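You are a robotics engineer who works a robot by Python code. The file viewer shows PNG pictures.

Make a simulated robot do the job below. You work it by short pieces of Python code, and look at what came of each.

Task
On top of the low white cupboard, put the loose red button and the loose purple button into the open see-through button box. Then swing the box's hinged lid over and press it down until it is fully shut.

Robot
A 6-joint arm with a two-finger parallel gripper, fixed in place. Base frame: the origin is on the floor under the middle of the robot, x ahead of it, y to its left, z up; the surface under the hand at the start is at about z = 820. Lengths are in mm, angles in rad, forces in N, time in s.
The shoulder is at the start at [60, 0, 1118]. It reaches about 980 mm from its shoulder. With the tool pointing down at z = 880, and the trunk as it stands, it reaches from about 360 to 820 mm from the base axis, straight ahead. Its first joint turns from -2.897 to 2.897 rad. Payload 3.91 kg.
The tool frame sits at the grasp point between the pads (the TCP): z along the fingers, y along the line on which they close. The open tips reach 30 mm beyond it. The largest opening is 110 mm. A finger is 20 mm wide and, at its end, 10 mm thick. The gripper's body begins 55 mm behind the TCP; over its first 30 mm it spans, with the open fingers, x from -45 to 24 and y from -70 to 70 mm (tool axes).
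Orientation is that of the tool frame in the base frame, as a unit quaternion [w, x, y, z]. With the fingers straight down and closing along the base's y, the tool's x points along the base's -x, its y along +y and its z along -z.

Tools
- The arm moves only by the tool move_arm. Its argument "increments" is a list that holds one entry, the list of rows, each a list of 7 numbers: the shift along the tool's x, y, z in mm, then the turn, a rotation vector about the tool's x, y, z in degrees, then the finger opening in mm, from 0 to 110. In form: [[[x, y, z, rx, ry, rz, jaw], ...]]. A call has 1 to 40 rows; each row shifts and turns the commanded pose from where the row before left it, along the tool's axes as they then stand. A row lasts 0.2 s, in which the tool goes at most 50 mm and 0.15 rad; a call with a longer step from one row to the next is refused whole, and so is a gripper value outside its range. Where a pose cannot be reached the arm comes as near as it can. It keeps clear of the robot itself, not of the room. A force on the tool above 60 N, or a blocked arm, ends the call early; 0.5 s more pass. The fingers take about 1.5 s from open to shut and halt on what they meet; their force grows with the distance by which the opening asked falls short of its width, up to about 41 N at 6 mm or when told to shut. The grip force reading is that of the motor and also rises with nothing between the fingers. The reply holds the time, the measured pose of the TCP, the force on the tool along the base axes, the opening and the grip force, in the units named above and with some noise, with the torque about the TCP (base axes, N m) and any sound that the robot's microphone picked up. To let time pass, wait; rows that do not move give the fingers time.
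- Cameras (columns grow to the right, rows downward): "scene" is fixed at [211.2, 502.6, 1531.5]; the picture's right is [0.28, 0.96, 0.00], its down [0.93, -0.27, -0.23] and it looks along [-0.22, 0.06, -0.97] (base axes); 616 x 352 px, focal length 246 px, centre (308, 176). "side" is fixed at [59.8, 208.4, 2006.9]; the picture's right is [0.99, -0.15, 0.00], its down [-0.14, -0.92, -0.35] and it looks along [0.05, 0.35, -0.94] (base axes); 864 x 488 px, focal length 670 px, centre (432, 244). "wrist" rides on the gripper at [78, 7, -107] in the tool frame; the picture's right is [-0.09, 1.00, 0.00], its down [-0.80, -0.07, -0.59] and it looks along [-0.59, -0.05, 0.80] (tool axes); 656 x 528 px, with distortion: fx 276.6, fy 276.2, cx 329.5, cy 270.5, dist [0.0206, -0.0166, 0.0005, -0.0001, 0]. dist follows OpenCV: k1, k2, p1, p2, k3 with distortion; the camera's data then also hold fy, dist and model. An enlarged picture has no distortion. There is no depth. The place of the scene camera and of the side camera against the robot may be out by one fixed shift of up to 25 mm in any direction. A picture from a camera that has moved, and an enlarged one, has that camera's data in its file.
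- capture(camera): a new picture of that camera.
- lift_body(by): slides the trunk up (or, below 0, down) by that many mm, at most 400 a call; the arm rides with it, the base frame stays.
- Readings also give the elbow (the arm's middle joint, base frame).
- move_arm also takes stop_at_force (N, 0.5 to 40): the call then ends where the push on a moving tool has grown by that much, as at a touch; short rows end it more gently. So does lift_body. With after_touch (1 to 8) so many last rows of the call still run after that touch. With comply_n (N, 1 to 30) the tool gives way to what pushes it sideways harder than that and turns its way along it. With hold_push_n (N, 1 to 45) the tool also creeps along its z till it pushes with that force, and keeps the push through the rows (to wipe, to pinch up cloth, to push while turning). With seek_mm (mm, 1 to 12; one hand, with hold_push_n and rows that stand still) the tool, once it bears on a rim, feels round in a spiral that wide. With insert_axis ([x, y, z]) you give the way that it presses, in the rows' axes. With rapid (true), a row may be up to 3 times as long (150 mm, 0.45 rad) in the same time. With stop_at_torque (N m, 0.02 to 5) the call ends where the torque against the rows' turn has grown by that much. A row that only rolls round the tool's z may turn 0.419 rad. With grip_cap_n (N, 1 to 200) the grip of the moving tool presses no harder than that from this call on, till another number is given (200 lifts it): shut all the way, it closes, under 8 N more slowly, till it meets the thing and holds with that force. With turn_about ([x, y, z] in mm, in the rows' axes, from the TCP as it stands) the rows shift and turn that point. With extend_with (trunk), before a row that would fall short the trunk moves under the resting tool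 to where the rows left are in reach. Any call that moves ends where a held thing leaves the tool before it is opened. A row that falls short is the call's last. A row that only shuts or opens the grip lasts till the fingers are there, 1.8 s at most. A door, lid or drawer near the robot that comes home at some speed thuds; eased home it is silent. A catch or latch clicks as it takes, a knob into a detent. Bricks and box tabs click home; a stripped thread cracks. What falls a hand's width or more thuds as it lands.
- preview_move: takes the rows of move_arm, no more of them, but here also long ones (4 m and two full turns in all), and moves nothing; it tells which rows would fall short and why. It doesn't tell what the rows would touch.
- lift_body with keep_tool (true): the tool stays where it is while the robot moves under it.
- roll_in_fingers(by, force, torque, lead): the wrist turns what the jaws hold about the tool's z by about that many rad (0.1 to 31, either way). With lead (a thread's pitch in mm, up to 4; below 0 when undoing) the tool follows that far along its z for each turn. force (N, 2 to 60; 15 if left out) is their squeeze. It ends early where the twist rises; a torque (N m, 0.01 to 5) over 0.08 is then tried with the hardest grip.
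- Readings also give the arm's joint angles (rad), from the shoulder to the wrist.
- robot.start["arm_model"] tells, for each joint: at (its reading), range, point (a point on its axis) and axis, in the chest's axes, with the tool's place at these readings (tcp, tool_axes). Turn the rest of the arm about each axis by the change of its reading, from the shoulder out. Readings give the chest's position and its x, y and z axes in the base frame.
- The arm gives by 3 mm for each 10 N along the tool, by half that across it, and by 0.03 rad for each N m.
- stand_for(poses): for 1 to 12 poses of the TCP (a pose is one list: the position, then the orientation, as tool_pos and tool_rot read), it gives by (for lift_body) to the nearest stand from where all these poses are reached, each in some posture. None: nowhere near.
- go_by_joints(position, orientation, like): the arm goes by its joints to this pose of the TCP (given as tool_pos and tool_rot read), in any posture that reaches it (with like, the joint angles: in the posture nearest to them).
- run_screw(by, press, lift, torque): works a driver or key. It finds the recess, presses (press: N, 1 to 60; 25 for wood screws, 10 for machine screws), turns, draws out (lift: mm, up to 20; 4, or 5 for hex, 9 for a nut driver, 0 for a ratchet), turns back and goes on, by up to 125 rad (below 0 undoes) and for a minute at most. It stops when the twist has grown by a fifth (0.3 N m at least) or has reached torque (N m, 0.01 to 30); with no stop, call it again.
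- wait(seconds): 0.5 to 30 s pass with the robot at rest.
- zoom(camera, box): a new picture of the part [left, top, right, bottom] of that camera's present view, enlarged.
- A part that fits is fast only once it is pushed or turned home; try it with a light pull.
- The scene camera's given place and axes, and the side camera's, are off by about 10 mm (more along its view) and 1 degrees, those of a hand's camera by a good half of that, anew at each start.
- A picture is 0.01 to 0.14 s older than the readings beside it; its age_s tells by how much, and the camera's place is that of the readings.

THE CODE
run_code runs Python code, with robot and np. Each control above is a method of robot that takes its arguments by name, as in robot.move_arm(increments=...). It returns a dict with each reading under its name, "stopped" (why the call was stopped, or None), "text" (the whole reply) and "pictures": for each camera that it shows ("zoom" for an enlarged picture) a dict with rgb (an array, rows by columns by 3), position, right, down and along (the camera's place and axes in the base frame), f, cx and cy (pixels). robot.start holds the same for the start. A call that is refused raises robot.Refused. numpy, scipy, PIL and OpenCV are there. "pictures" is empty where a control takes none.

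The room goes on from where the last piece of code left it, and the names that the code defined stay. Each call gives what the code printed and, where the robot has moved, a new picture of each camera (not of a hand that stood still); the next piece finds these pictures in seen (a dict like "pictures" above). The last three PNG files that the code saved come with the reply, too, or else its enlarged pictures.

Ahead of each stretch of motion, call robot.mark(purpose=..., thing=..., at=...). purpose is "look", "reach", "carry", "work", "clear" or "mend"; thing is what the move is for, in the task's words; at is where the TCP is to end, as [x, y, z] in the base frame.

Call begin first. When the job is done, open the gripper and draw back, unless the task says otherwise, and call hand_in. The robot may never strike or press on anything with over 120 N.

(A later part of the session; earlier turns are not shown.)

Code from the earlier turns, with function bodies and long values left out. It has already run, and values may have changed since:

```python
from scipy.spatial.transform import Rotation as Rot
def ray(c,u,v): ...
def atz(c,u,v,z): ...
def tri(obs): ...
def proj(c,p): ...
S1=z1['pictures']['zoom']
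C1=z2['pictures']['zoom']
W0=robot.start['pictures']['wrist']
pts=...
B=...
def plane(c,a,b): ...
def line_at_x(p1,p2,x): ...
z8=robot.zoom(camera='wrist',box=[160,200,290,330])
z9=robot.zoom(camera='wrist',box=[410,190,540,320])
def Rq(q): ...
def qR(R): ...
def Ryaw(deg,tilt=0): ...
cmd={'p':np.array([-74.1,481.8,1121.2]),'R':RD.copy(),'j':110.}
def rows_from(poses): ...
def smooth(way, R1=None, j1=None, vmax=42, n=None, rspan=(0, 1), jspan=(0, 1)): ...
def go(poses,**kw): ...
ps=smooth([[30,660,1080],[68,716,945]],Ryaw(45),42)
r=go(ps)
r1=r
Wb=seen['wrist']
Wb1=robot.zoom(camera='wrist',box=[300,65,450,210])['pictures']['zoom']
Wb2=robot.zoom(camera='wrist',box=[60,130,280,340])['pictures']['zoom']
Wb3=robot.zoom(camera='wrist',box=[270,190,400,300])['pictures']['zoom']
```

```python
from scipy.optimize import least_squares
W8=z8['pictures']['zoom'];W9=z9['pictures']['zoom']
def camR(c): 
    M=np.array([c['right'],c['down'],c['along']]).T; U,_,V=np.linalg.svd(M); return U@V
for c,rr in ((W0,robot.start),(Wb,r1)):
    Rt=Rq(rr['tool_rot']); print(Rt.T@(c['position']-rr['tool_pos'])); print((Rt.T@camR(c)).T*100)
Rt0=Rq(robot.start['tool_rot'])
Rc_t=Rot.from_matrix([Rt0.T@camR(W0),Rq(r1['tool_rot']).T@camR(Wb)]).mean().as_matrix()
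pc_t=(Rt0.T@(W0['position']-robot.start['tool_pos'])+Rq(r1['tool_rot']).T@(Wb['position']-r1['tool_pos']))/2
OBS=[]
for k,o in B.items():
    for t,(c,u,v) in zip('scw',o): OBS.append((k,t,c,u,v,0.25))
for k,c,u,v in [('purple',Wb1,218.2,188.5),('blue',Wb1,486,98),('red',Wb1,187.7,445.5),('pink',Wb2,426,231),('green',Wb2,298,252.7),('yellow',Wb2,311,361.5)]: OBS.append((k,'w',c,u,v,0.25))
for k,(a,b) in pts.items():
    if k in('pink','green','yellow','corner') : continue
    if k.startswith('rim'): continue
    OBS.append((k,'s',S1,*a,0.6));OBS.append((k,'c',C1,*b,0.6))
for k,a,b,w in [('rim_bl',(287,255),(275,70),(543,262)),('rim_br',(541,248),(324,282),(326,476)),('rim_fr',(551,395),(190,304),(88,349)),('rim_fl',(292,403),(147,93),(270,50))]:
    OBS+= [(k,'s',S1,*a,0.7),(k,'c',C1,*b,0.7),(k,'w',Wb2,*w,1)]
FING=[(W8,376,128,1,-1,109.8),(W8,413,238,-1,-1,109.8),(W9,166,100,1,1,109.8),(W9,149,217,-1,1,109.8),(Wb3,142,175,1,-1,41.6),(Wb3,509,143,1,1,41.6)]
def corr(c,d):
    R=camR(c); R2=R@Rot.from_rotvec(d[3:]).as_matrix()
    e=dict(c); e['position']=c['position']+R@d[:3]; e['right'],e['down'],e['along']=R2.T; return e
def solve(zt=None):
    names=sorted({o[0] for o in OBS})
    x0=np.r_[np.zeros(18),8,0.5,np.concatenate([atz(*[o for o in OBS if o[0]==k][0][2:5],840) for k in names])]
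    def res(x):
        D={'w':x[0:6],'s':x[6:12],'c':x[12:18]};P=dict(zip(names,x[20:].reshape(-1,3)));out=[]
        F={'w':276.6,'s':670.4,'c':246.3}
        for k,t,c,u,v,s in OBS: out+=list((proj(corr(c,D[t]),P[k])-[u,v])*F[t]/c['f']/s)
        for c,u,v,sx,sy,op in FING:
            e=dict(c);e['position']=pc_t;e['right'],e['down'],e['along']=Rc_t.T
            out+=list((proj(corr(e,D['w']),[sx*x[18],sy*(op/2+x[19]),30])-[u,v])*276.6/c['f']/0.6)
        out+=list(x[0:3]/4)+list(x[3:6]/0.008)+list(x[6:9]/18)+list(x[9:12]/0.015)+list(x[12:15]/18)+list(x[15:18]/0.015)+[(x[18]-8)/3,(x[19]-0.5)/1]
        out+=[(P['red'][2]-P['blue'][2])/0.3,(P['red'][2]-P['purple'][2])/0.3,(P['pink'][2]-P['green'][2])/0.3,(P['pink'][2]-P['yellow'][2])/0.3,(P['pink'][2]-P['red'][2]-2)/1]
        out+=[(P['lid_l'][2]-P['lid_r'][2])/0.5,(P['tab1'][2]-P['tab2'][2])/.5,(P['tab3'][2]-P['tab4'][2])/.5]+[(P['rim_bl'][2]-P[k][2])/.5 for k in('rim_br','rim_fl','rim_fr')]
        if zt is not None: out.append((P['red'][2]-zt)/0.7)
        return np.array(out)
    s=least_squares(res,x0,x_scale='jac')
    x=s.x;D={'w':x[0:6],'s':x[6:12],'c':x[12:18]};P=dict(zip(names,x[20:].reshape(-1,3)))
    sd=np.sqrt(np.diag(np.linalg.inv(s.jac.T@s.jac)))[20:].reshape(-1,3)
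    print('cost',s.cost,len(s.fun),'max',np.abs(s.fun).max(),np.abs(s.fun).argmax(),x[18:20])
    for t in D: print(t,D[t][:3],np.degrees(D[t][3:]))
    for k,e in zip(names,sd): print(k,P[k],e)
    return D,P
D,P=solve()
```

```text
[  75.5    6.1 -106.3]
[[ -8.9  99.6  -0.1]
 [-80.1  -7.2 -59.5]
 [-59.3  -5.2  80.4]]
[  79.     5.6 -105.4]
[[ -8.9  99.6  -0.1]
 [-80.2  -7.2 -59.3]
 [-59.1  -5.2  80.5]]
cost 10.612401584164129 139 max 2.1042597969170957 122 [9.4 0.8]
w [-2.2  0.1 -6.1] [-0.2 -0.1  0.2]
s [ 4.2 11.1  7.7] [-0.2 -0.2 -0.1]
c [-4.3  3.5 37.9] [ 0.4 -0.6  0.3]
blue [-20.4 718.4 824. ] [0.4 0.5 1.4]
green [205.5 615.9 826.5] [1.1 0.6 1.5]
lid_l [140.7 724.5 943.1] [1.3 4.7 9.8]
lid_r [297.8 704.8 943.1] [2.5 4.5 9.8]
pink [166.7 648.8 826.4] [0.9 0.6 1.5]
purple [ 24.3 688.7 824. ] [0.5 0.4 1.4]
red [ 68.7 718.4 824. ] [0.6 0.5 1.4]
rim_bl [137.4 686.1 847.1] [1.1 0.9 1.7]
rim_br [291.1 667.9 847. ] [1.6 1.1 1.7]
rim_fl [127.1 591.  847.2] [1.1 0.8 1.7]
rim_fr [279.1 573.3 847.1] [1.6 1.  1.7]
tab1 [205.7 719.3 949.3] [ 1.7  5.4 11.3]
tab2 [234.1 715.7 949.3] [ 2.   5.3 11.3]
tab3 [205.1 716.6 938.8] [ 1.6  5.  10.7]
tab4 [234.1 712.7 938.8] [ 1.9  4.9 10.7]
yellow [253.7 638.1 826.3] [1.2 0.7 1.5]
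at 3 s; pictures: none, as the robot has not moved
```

```python
r2=go(smooth([[68.5,718.2,900],[68.5,718.2,862]],j1=38,vmax=30))
Wc1=robot.zoom(camera='wrist',box=[270,180,400,290])['pictures']['zoom']
Wc2=robot.zoom(camera='wrist',box=[300,20,560,200])['pictures']['zoom']
Cc=robot.zoom(camera='scene',box=[330,120,440,210])['pictures']['zoom']
```

```text
time: 4.5
tool_pos: [69.9, 719.2, 861.8]
tool_rot: [0.003, -0.38, 0.925, 0.0]
wrist_force: [0.2, -0.7, 0.2]
torque: [0.0, 0.01, 0.01]
opening: 38.8
grasp_force: 0.1
joint angles: [-1.559, 1.187, 0.0, 0.949, -0.005, 1.004, 0.78]
elbow: [68.0, 388.0, 1235.5]
joints allow a turn about the tool's z of: [2.094, -3.665]
trunk travel left (down, up): [-543.0, 67.0]
chest position: [1.0, 1.9, 1118.1]
chest axes: [[1.0, 0.0, 0.0], [0.0, 1.0, -0.0002], [0.0, 0.0002, 1.0]]
cmd [ 68.5 718.2 862. ] stopped None
at 5 s; pictures: scene, wrist, side, 032_zoom.png, 033_zoom.png, 034_zoom.png
```

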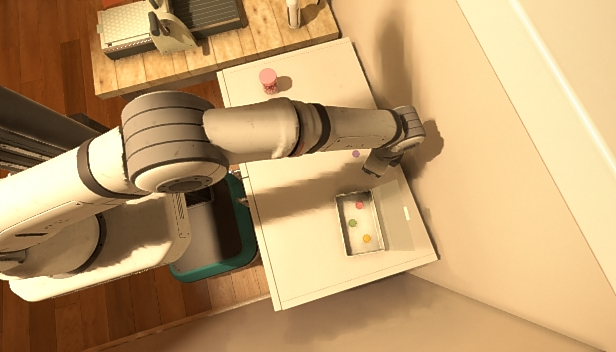

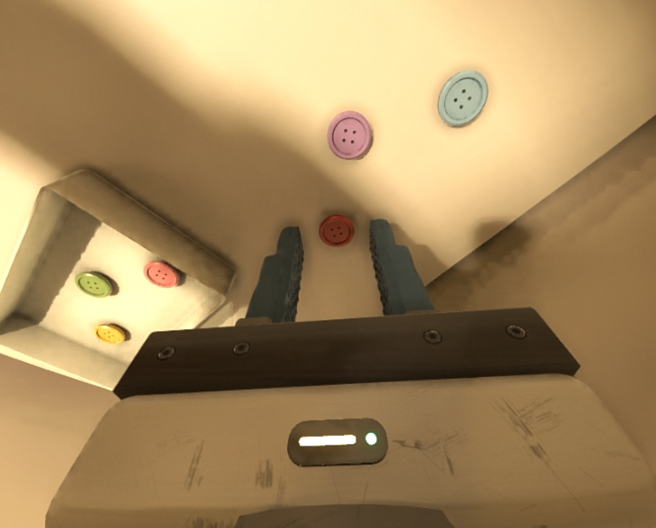

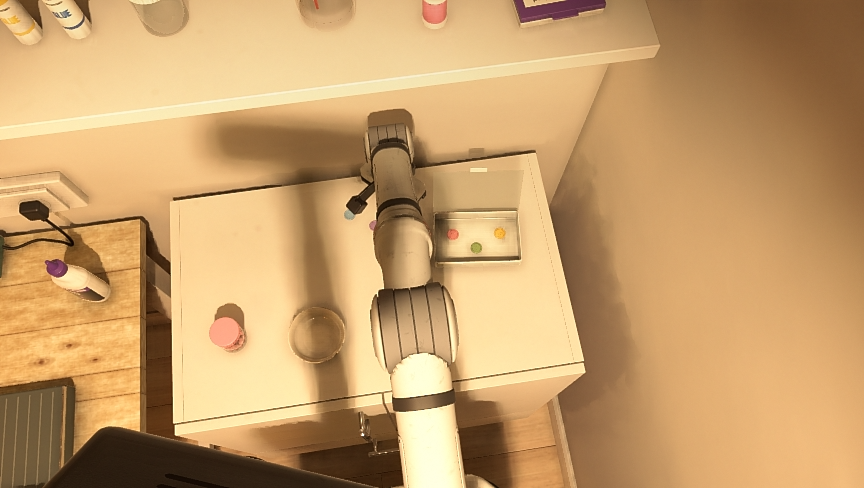

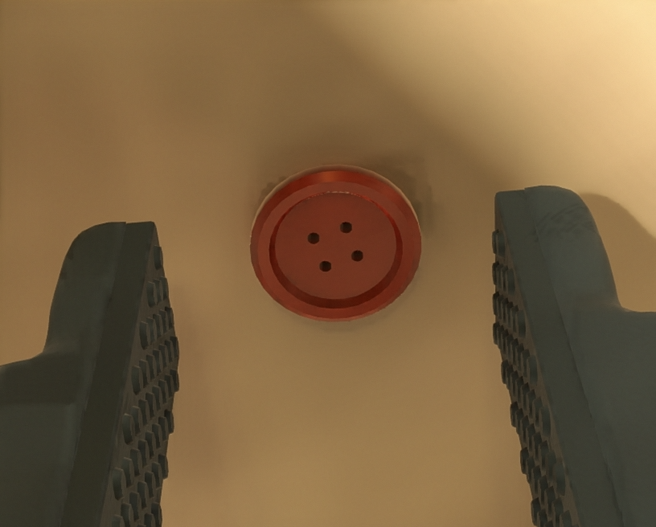

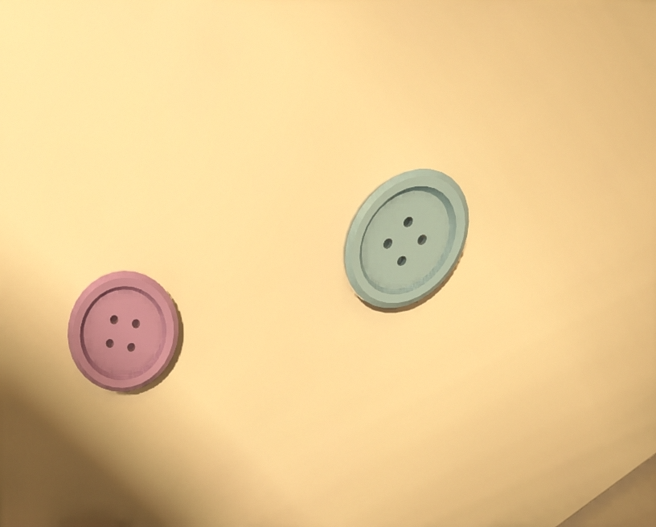

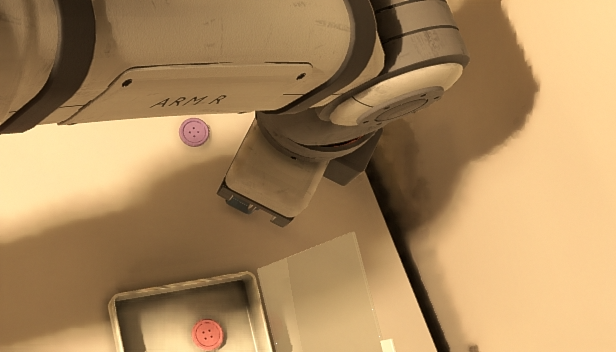

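```python
Wc=seen['wrist']
Rt=Rq(r2['tool_rot']); print(Rt.T@(Wc['position']-r2['tool_pos'])); print((Rt.T@camR(Wc)).T*100)
Wc3=robot.zoom(camera='wrist',box=[0,160,250,380])['pictures']['zoom']
OBS+=[('red','w',Wc1,335.5,247,0.25),('purple','w',Wc2,122.5,333.5,0.25),('blue','w',Wc2,404.8,241.5,0.25)]
FING+=[(Wc1,154,222,1,-1,38.8),(Wc1,496,192,1,1,38.8)]
D,P=solve()
def toolcam(c):
    e=dict(c);e['position']=pc_t;e['right'],e['down'],e['along']=Rc_t.T;return corr(e,D['w'])
for zz in (36,38,40): 
    print(zz,atz(toolcam(Wc1),335.5,247,zz), np.linalg.norm(atz(toolcam(Wc1),251,250,zz)-atz(toolcam(Wc1),422,237,zz)))
print(atz(corr(Wc1,D['w']),335.5,247,823))
```

```text
[  77.9    6.6 -106.5]
[[ -8.6  99.6  -0. ]
 [-80.1  -6.9 -59.5]
 [-59.2  -5.1  80.4]]
cost 87.65107998645351 149 max 4.294481940346249 36 [9.4 0.8]
w [-3.3 -1.5 -6.7] [-0.8  0.3 -0.2]
s [ 0.1 10.1 17.5] [-0.1 -0.  -0.5]
c [-2.3 -0.3 41.6] [ 0.1 -0.5 -0.1]
blue [-19.4 718.1 826.8] [0.4 0.4 1.1]
green [204.5 618.3 830.3] [0.9 0.6 1.2]
lid_l [139.1 725.2 945.5] [1.3 4.7 9.7]
lid_r [294.9 707.1 945.5] [2.4 4.5 9.7]
pink [165.8 650.4 830.3] [0.8 0.5 1.2]
purple [ 24.6 689.3 827. ] [0.4 0.4 1.1]
red [ 68.2 719.  826.9] [0.5 0.4 1.1]
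rim_bl [136.5 687.  850.5] [1.  0.8 1.4]
rim_br [289.1 670.3 850.4] [1.5 1.  1.4]
rim_fl [126.6 593.  850.6] [1.  0.7 1.4]
rim_fr [277.5 576.6 850.5] [1.4 0.9 1.4]
tab1 [203.4 720.6 951.9] [ 1.6  5.3 11.2]
tab2 [231.6 717.3 951.9] [ 1.9  5.3 11.2]
tab3 [202.9 717.9 941.5] [ 1.6  4.9 10.6]
tab4 [231.7 714.3 941.5] [ 1.8  4.9 10.6]
yellow [252.2 640.6 830.3] [1.  0.7 1.2]
36 [ 0.7  0.7 36. ] 21.415073253252864
38 [-0.5  0.7 38. ] 21.707831725960475
40 [-1.6  0.7 40. ] 22.000590198668093
[ 69.6 721.  823. ]
at 5 s; pictures: 036_zoom.png
```

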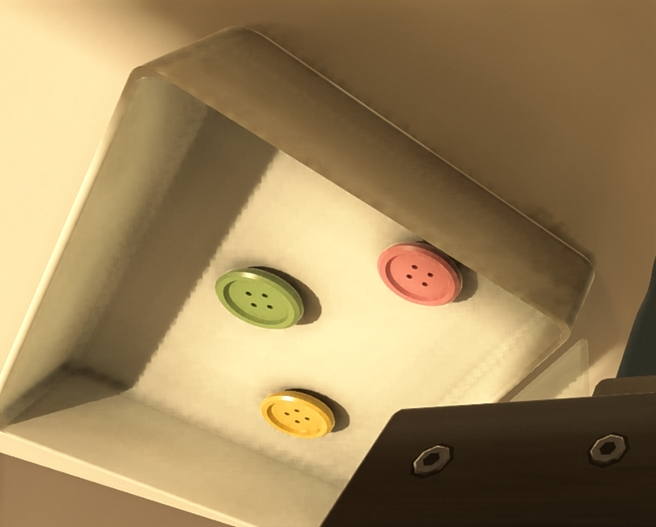

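```python
ps=[([68.6,718.5,z],cmd['R'],j) for z,j in zip([859.5,857,855,853.5,852.5,851.5,850.5,849.5,848.5,847.5,846.5,845.5],[34]*12)]
r3=go(ps,stop_at_force=3)
Wd1=robot.zoom(camera='wrist',box=[270,180,400,290])['pictures']['zoom']
```

```text
time: 7.2
tool_pos: [68.0, 718.8, 851.2]
tool_rot: [0.003, -0.38, 0.925, 0.0]
wrist_force: [-0.2, 0.4, 0.3]
torque: [-0.04, 0.02, 0.0]
opening: 33.5
grasp_force: 0.1
joint angles: [-1.56, 1.208, 0.0, 0.939, -0.005, 0.991, 0.782]
elbow: [65.2, 389.0, 1225.5]
joints allow a turn about the tool's z of: [2.094, -3.665]
trunk travel left (down, up): [-543.0, 67.0]
chest position: [1.1, 1.7, 1118.1]
chest axes: [[1.0, 0.0, 0.0], [0.0, 1.0, -0.0001], [0.0, 0.0001, 1.0]]
stopped in row 11: the force on the tool changed by as much as was asked; the commanded pose now lies on the row's line, as far along as the tool got
cmd [ 68.6 718.5 845.5] stopped stopped in row 11: the force on the tool changed by as much as was asked; the commanded pose now lies on the row's line, as far along as the tool got
at 7 s; pictures: scene, wrist, side, 038_zoom.png
```

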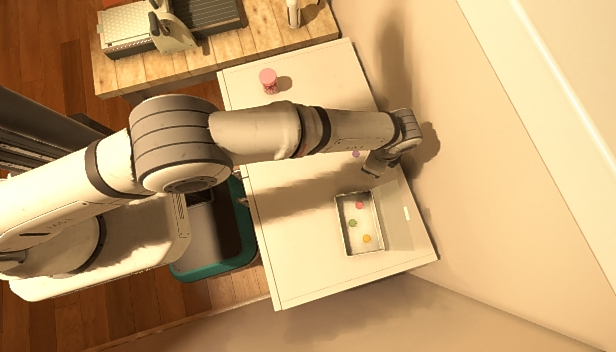

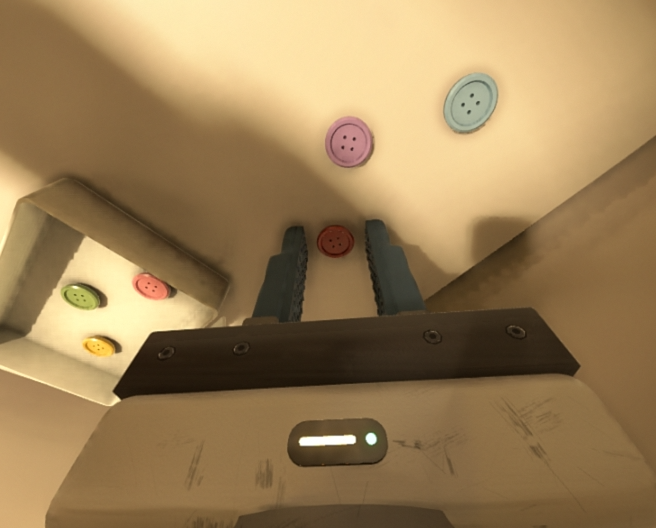

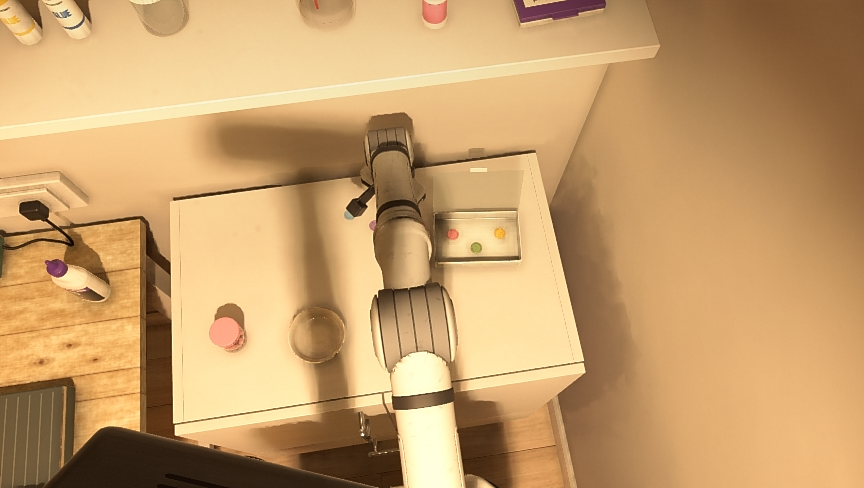

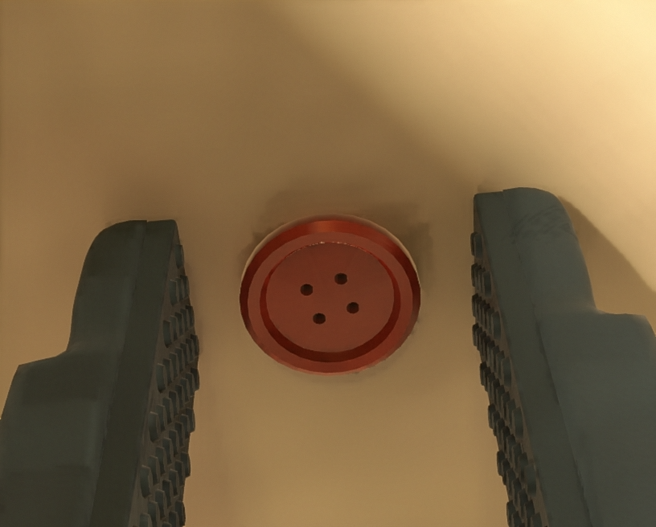

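```python
cmd['p']=np.array([68.6,718.5,850.7])
r4=go([(cmd['p'],cmd['R'],0.)],grip_cap_n=14)
We1=robot.zoom(camera='wrist',box=[270,180,400,290])['pictures']['zoom']
```

```text
time: 8.7
tool_pos: [67.4, 717.9, 849.8]
tool_rot: [0.003, -0.38, 0.925, 0.001]
wrist_force: [-0.1, 0.9, 0.2]
mean force: [0.12, -0.13, 0.56]
torque: [0.03, 0.01, 0.01]
opening: 20.7
grasp_force: 10.9
joint angles: [-1.56, 1.206, 0.0, 0.944, -0.005, 0.99, 0.782]
elbow: [63.1, 387.8, 1227.3]
joints allow a turn about the tool's z of: [2.094, -3.665]
trunk travel left (down, up): [-543.0, 67.0]
chest position: [1.0, 1.7, 1118.1]
chest axes: [[1.0, 0.0, 0.0001], [0.0, 1.0, -0.0001], [-0.0001, 0.0001, 1.0]]
cmd [ 68.6 718.5 850.7] stopped None
at 9 s; pictures: scene, wrist, side, 041_zoom.png
```

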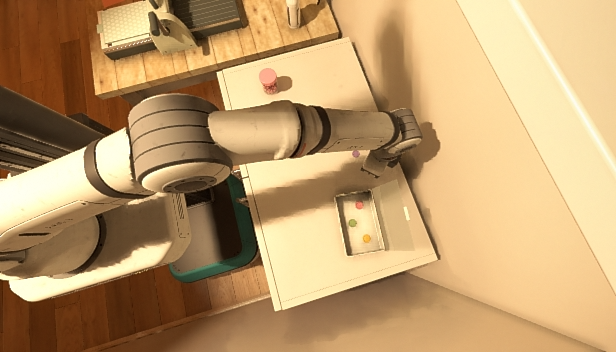

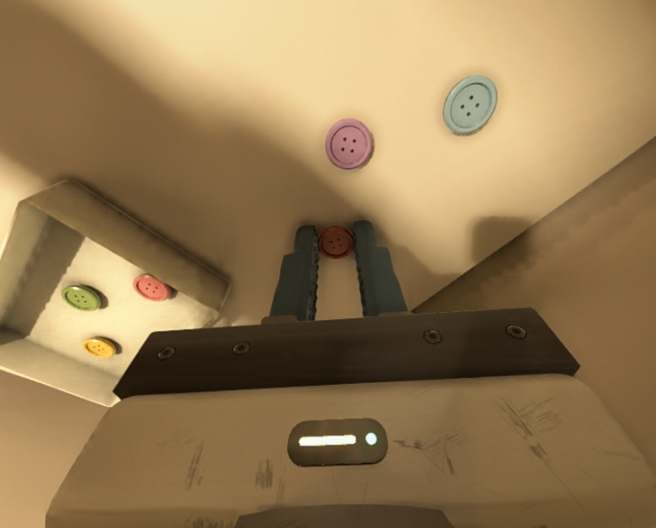

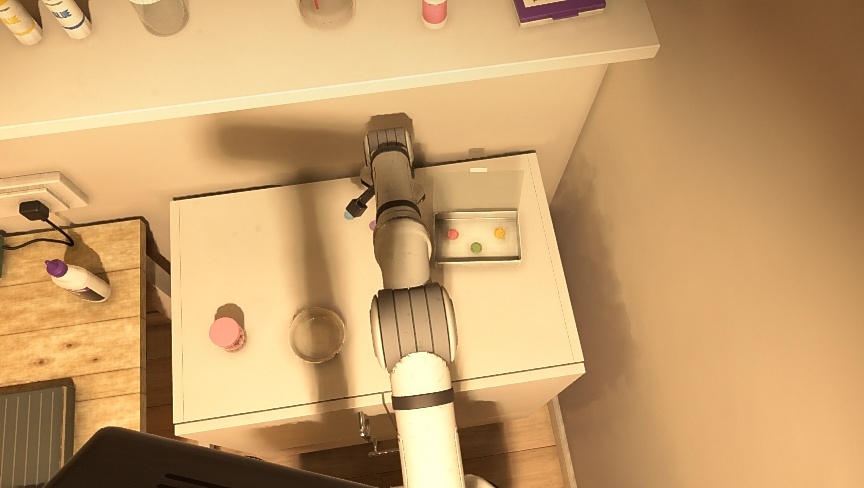

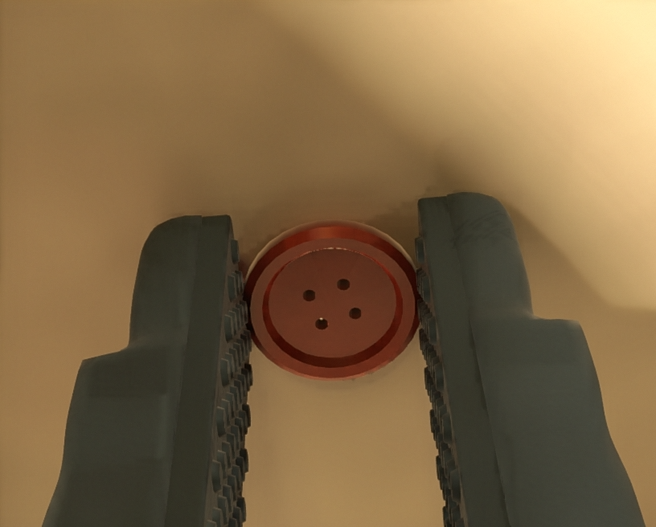

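```python
tc=toolcam(We1)
for px in [(418,200),(480,195),(510,235),(530,315),(582,322),(600,410),(650,527)]:
    o,d=ray(tc,*px); print(px,o+d*(9.4-o[0])/d[0])
bc=np.array([208.7,629.8,0]);bu=np.array([0.9932,-0.1166,0]);bv=np.array([0.1166,0.9932,0]);ez=np.array([0,0,1.])
def bx(u,v,z): return bc+u*bu+v*bv+z*ez
lidp=np.array([bx(u,49+38*t,848+95*t) for u in np.linspace(-80,80,33) for t in np.linspace(0,1,21)]+[bx(u,88,953) for u in(-14,0,14)])
rimp=np.array([bx(u,v,848) for u in np.linspace(-77,77,60) for v in(-48,48)]+[bx(u,v,848) for v in np.linspace(-48,48,40) for u in(-77,77)])
def boxes(op): return [([-10,-op/2-10,5],[10,op/2+10,30]),([-10,-op/2-18,-55],[10,op/2+18,5]),([-25,-61,-125],[25,61,-55]),([-62,-22,-125],[-20,22,-60]),([20,-20,-135],[100,30,-90])]
def clear(poses,pts_,op):
    out=[]
    for p,R,j in poses:
        q=(pts_-p)@R
        out.append(min(np.linalg.norm(np.maximum(0,np.maximum(np.array(a)-q,q-np.array(b))),axis=1).min() for a,b in boxes(op)))
    return np.array(out)
T1=bx(-41,-19,872)
ps=smooth([[68,716,915],[70,625,915],T1+[0,0,60],T1],Ryaw(83.3),0.,vmax=30,rspan=(0.12,0.85))
for p in ps: print(p[0])
print(clear(ps,lidp,22));print(clear(ps,rimp,22));print(robot.preview_move(increments=[rows_from(ps)])['text'])
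```

```text
(418, 200) [ 9.4 10.9 30.1]
(480, 195) [ 9.4 18.2 30.1]
(510, 235) [ 9.4 20.4 20.1]
(530, 315) [ 9.4 20.3  3.5]
(582, 322) [ 9.4 25.2  1.6]
(600, 410) [  9.4  24.3 -13.2]
(650, 527) [  9.4  25.4 -29.3]
[ 68.6 718.2 854.9]
[ 68.6 715.5 866.7]
[ 69.9 706.  883.1]
[ 75.4 687.6 898.5]
[ 87.7 664.8 908.9]
[107.  643.4 913.5]
[130.  627.7 911.7]
[150.9 619.1 902.5]
[162.7 616.2 887.9]
[165.6 615.7 876.2]
[165.8 615.7 872. ]
[19.  20.9 16.3 18.3 30.5 40.3 45.4 46.3 42.6 38.4 36.8]
[45.6 46.5 47.7 44.  39.1 35.6 33.7 24.5 15.5 14.8 15. ]
every row is in reach
at 9 s; pictures: scene, wrist, side
```

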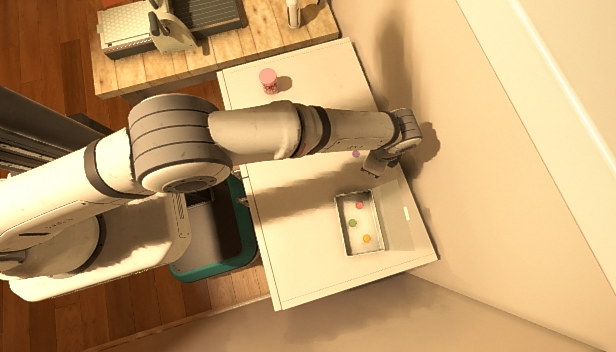

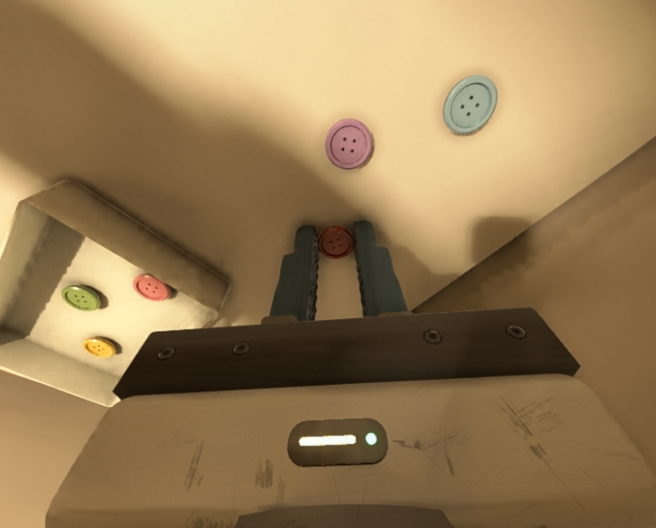

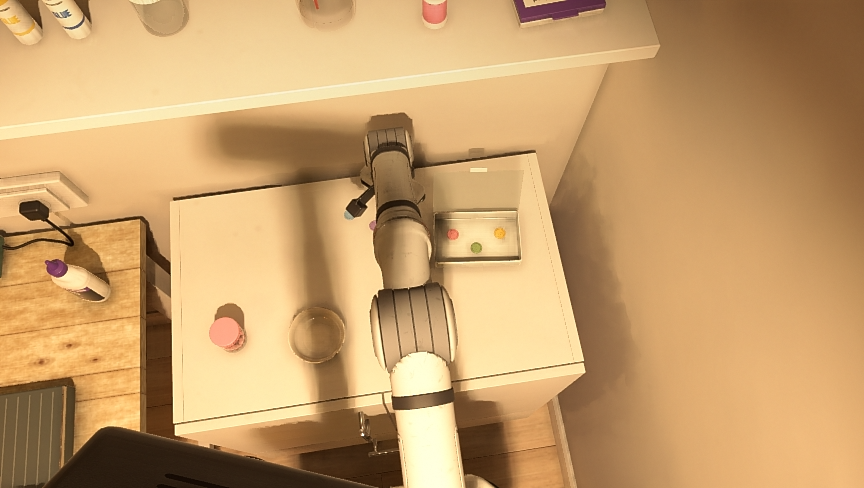

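```python
T1=bx(-41,-19,866)
ps=smooth([[66,714,915],[68,625,915],T1+[0,0,70],T1],Ryaw(83.3),0.,vmax=27,rspan=(0.15,0.85))
robot.mark(purpose='carry',thing='loose red button',at=[float(a) for a in bx(-41,-19,853)])
r5=go(ps)
Wf=seen['wrist']
Wf1=robot.zoom(camera='wrist',box=[110,150,430,330])['pictures']['zoom']
Wf2=robot.zoom(camera='wrist',box=[230,170,420,320])['pictures']['zoom']
```

```text
time: 11.5
tool_pos: [166.8, 616.4, 865.3]
tool_rot: [0.0, -0.664, 0.748, -0.001]
wrist_force: [0.3, 0.1, 0.1]
torque: [0.0, -0.02, -0.01]
opening: 20.4
grasp_force: 12.1
joint angles: [-1.4, 0.951, 0.0, 1.452, -0.002, 0.737, -0.051]
elbow: [122.1, 340.6, 1318.2]
joints allow a turn about the tool's z of: [2.967, -2.967]
trunk travel left (down, up): [-543.0, 67.0]
chest position: [1.1, 1.8, 1118.1]
chest axes: [[1.0, 0.0, 0.0], [0.0, 1.0, -0.0002], [0.0, 0.0002, 1.0]]
cmd [165.8 615.7 866. ] stopped None
at 12 s; pictures: scene, wrist, side, 046_zoom.png, 047_zoom.png
```

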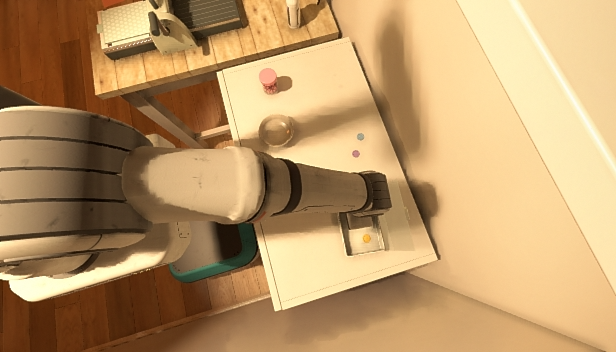

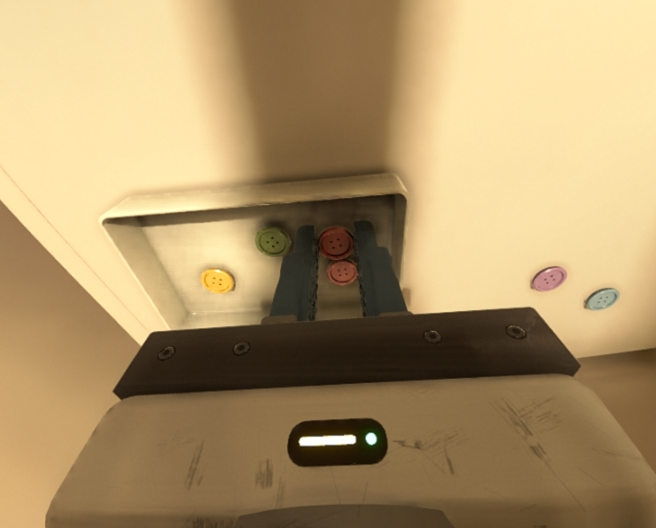

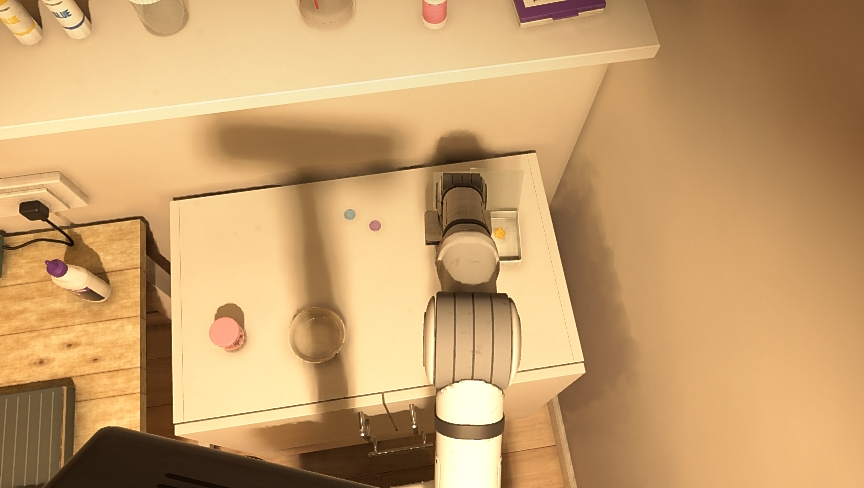

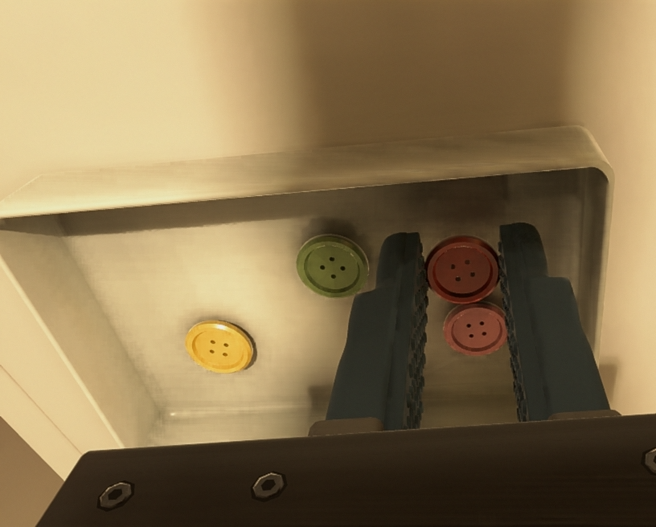

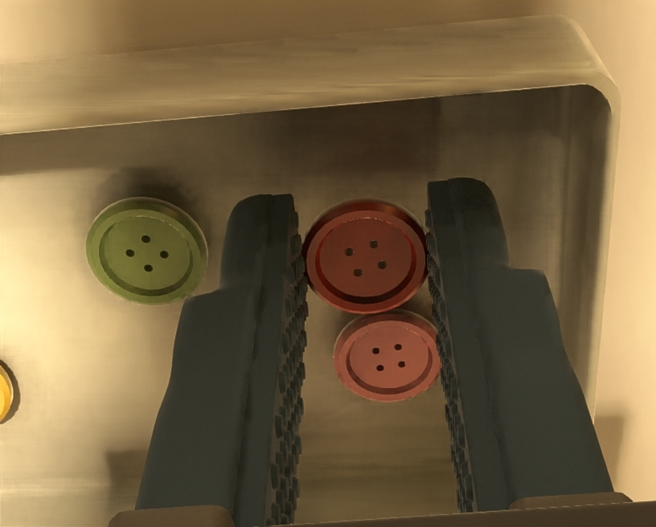

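```python
tc=toolcam(Wf2)
for zz in (38,40,42): print('green',atz(tc,147,254,zz),'pink',atz(tc,389,357.5,zz),np.linalg.norm(atz(tc,86,254,zz)-atz(tc,208,250,zz)))
for px in[(610,115),(598,250),(585,380),(300,112),(10,135)]: print('rim',atz(tc,*px,17))
cw=corr(Wf,D['w']);print(atz(cw,548.5,279,823.5),atz(cw,602,299,823.5))
```

```text
green [ -4.7 -39.5  38. ] pink [-32.    2.7  38. ] 22.100258944878792
green [ -5.8 -40.1  40. ] pink [-33.5   2.7  40. ] 22.398309811350543
green [ -7.  -40.7  42. ] pink [-35.1   2.7  42. ] 22.696360677822298
rim [24.7 36.1 17. ]
rim [ 2.5 36.1 17. ]
rim [-23.5  35.9  17. ]
rim [28.8 -7.3 17. ]
rim [ 28.8 -48.8  17. ]
[  2.3 840.7 823.5] [-13.1 886.1 823.5]
at 12 s; pictures: none, as the robot has not moved
```

```python
Wf=seen['wrist']
cw=corr(Wf,D['w']);print(atz(cw,548.5,279,825),atz(cw,602,299,825))
ps=[(bx(u,-19,z),cmd['R'],0.) for u,z in zip([-41.7,-42.5,-43,-43,-43,-43,-43,-43,-43,-43],[863,859.5,856.5,854.5,853.3,852.3,851.3,850.3,849.3,848.3])]
r6=go(ps,stop_at_force=2.5)
Wg=robot.zoom(camera='wrist',box=[230,170,420,320])['pictures']['zoom']
```

```text
[ 27.1 684.4 825. ] [-17.2 712.9 825. ]
time: 13.3
tool_pos: [163.0, 615.8, 853.2]
tool_rot: [0.001, -0.663, 0.749, 0.0]
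wrist_force: [-0.6, -0.3, 1.6]
torque: [-0.01, 0.02, -0.01]
opening: 20.4
grasp_force: 11.7
joint angles: [-1.405, 0.972, 0.0, 1.45, -0.002, 0.719, -0.045]
elbow: [117.8, 346.3, 1310.3]
joints allow a turn about the tool's z of: [2.967, -2.967]
trunk travel left (down, up): [-543.0, 67.0]
chest position: [1.1, 1.6, 1118.1]
chest axes: [[1.0, 0.0, 0.0], [0.0, 1.0, 0.0], [0.0, 0.0, 1.0]]
stopped in row 7: the force on the tool changed by as much as was asked; the commanded pose now lies on the row's line, as far along as the tool got
cmd [163.8 615.9 848.3] stopped stopped in row 7: the force on the tool changed by as much as was asked; the commanded pose now lies on the row's line, as far along as the tool got
at 13 s; pictures: scene, wrist, side, 050_zoom.png
```

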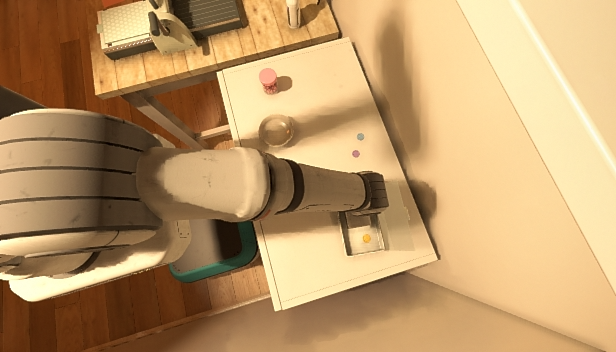

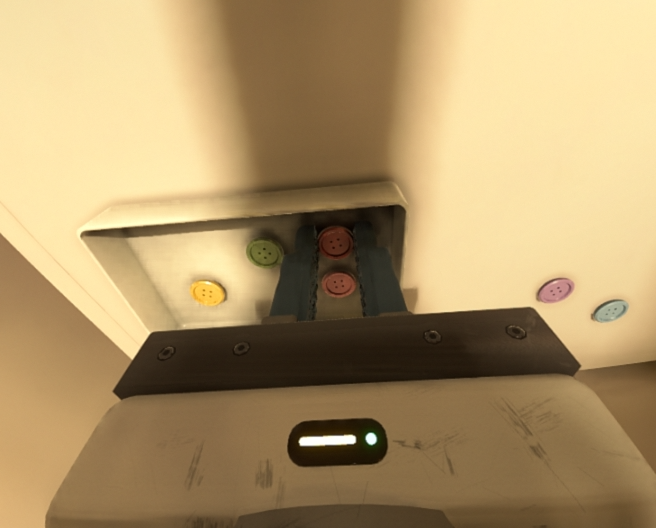

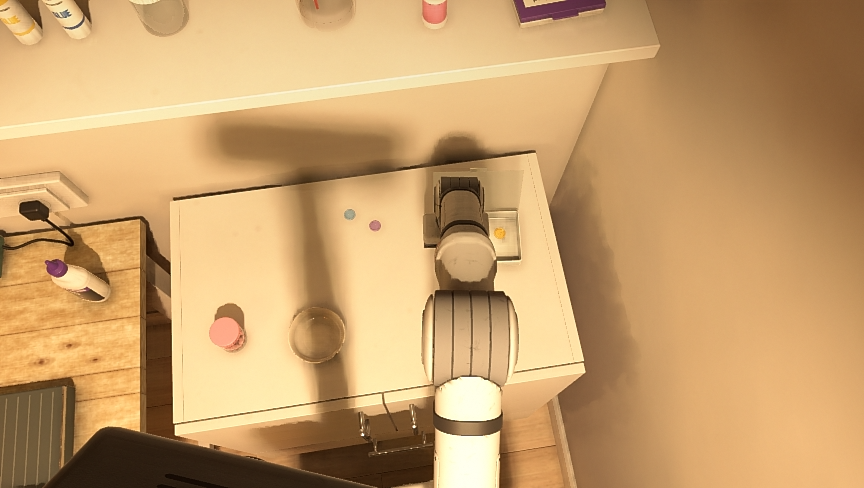

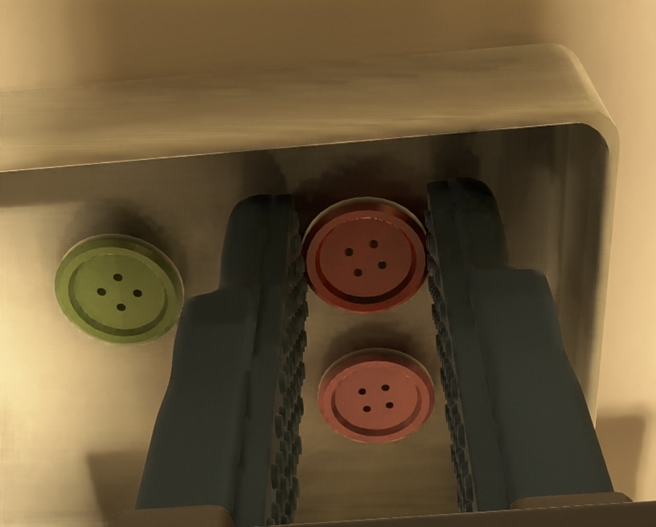

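```python
cmd['p']=bx(-43,-19,852.7)
robot.mark(purpose='clear',thing='loose red button',at=[float(a) for a in cmd['p']])
r7=go([(cmd['p'],cmd['R'],28.)])
assert r7['opening']>25
PP=np.array([24.6,688.0,861.])
ps=smooth([cmd['p']+[0,0,60],cmd['p']+[0,0,85],PP+[0,0,70],PP],None,34.,vmax=32,jspan=(0.35,0.5))
ps=[(p,R,28. if j<31 else 34.) for p,R,j in ps]
print(clear(ps,lidp,34));print(clear(ps,rimp,28))
robot.mark(purpose='reach',thing='loose purple button',at=[24.6,688.0,850.7])
r8=go(ps)
Wh=robot.zoom(camera='wrist',box=[270,180,400,290])['pictures']['zoom']
Sh=robot.zoom(camera='side',box=[410,130,554,290])['pictures']['zoom']
Wh2=robot.zoom(camera='wrist',box=[0,110,280,400])['pictures']['zoom']
```

```text
time: 13.9
tool_pos: [163.0, 615.8, 853.0]
tool_rot: [0.001, -0.663, 0.749, 0.001]
wrist_force: [0.4, 0.2, 0.2]
mean force: [0.07, -0.11, 0.78]
torque: [-0.01, 0.02, 0.0]
opening: 28.4
grasp_force: 0.1
joint angles: [-1.405, 0.972, 0.0, 1.45, -0.002, 0.719, -0.045]
elbow: [117.8, 346.3, 1310.3]
joints allow a turn about the tool's z of: [2.967, -2.967]
trunk travel left (down, up): [-543.0, 67.0]
chest position: [1.1, 1.7, 1118.1]
chest axes: [[1.0, 0.0, 0.0], [0.0, 1.0, -0.0001], [0.0, 0.0001, 1.0]]
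cmd [163.8 615.9 852.7] stopped None
[31.1 35.3 41.4 45.7 46.4 42.2 45.1 44.8 46.7 50.2 50.8 50.6]
[ 4.1  9.8 11.4 28.8 40.2 42.4 50.2 64.2 77.4 81.2 81.3 81. ]
time: 16.8
tool_pos: [24.6, 688.8, 861.9]
tool_rot: [0.001, -0.663, 0.749, 0.0]
wrist_force: [-1.0, -0.3, 0.0]
torque: [-0.02, -0.02, -0.03]
opening: 33.4
grasp_force: 0.0
joint angles: [-1.623, 1.101, 0.0, 1.131, -0.002, 0.906, 0.173]
elbow: [40.5, 373.0, 1265.2]
joints allow a turn about the tool's z of: [2.793, -3.142]
trunk travel left (down, up): [-543.0, 67.0]
chest position: [1.0, 1.8, 1118.1]
chest axes: [[1.0, 0.0, 0.0], [0.0, 1.0, -0.0002], [0.0, 0.0002, 1.0]]
cmd [ 24.6 688.  861. ] stopped None
at 17 s; pictures: scene, wrist, side, 054_zoom.png, 055_zoom.png, 056_zoom.png
```

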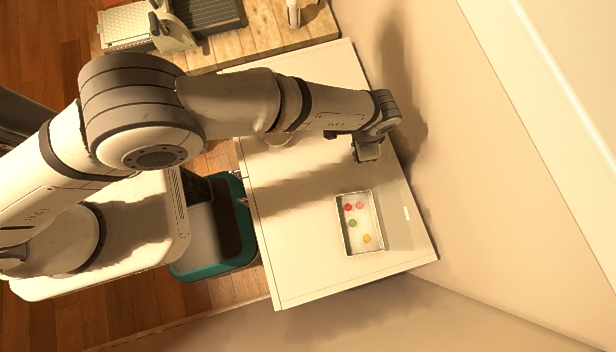

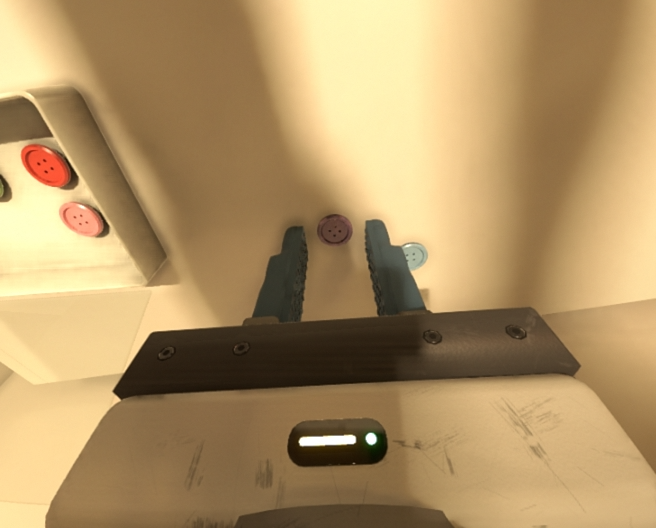

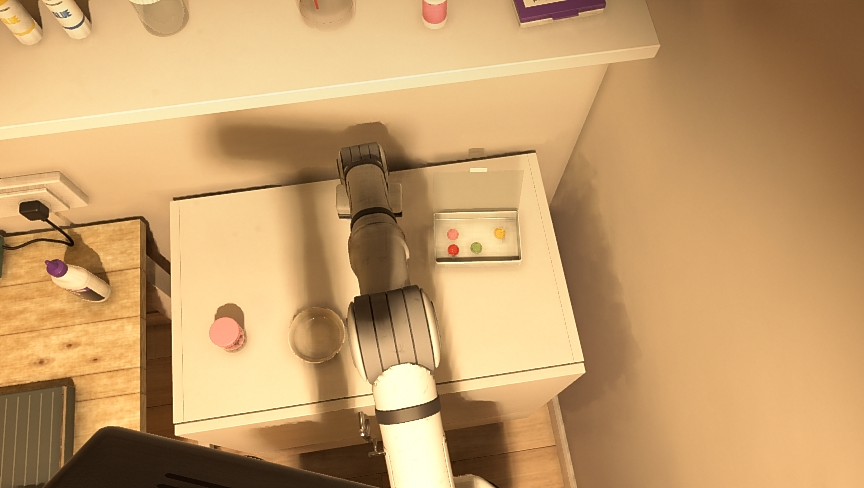

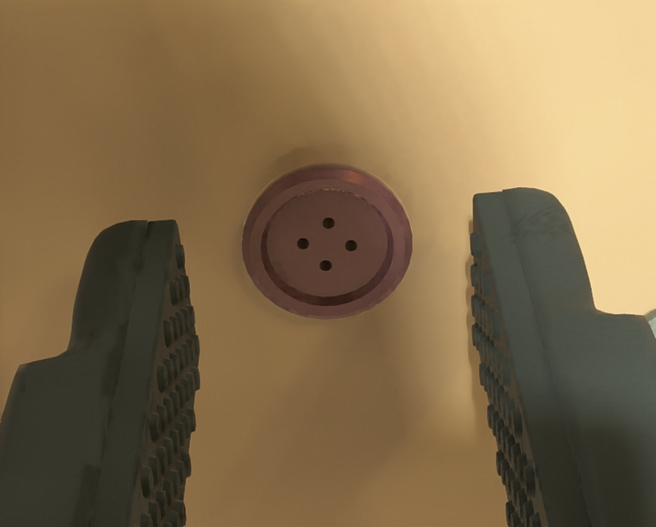

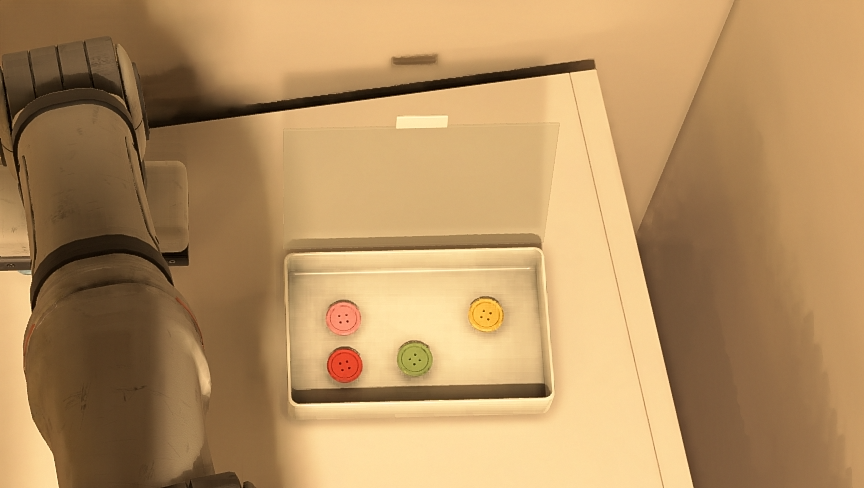

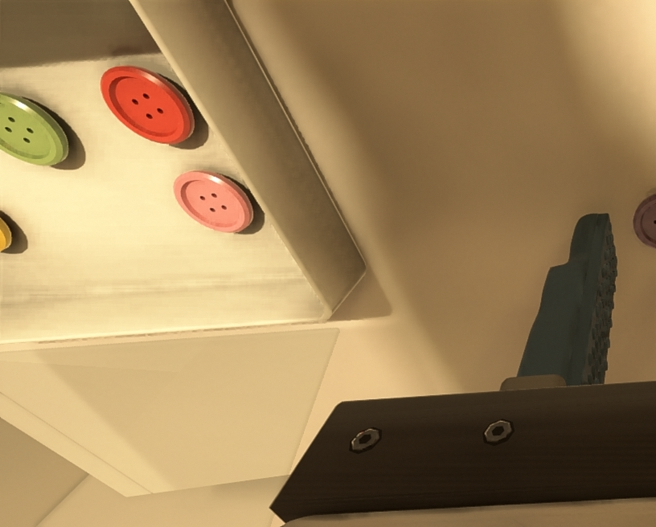

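```python
Wh0=seen['wrist']
print(atz(toolcam(Wh),327,244.5,37.5))
Wh3=robot.zoom(camera='wrist',box=[0,280,200,528])['pictures']['zoom']
ps=[([24.7,687.7,z],cmd['R'],34.) for z in [858,855,853,851.8,850.8,850,849.2,848.4,847.6,846.8]]
r9=go(ps,stop_at_force=2.5)
assert r9['stopped']
cmd['p']=np.array([24.7,687.7,850.7])
Wi=robot.zoom(camera='wrist',box=[270,180,400,290])['pictures']['zoom']
if 849<r9['tool_pos'][2]<852 and r9['wrist_force'][2]<4:
    r10=go([(cmd['p'],cmd['R'],0.)],grip_cap_n=14)
    Wj=robot.zoom(camera='wrist',box=[270,180,400,290])['pictures']['zoom']
```

```text
[ 0.3 -0.3 37.5]
time: 19.3
tool_pos: [23.5, 688.5, 849.7]
tool_rot: [0.001, -0.663, 0.749, 0.001]
wrist_force: [-0.3, 0.0, 0.9]
torque: [0.0, 0.04, 0.02]
opening: 33.4
grasp_force: 0.0
joint angles: [-1.621, 1.122, 0.0, 1.127, -0.002, 0.89, 0.173]
elbow: [40.9, 377.2, 1255.7]
joints allow a turn about the tool's z of: [2.793, -3.142]
trunk travel left (down, up): [-543.0, 67.0]
chest position: [1.0, 1.7, 1118.1]
chest axes: [[1.0, 0.0, 0.0], [0.0, 1.0, 0.0], [0.0, 0.0, 1.0]]
stopped in row 10: the force on the tool changed by as much as was asked; the commanded pose now lies on the row's line, as far along as the tool got
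cmd [ 24.7 687.7 846.8] stopped stopped in row 10: the force on the tool changed by as much as was asked; the commanded pose now lies on the row's line, as far along as the tool got
time: 20.6
tool_pos: [23.0, 688.1, 849.7]
tool_rot: [0.001, -0.663, 0.749, 0.001]
wrist_force: [-0.3, -0.8, 1.2]
mean force: [-0.12, 0.21, 0.54]
torque: [0.03, 0.0, -0.01]
opening: 20.6
grasp_force: 11.1
joint angles: [-1.623, 1.121, 0.0, 1.127, 0.0, 0.892, 0.173]
elbow: [39.5, 376.5, 1255.6]
joints allow a turn about the tool's z of: [2.793, -3.142]
trunk travel left (down, up): [-543.0, 67.0]
chest position: [1.0, 1.7, 1118.1]
chest axes: [[1.0, 0.0, 0.0001], [0.0, 1.0, -0.0001], [-0.0001, 0.0001, 1.0]]
cmd [ 24.7 687.7 850.7] stopped None
at 21 s; pictures: scene, wrist, side, 058_zoom.png, 060_zoom.png, 062_zoom.png
```

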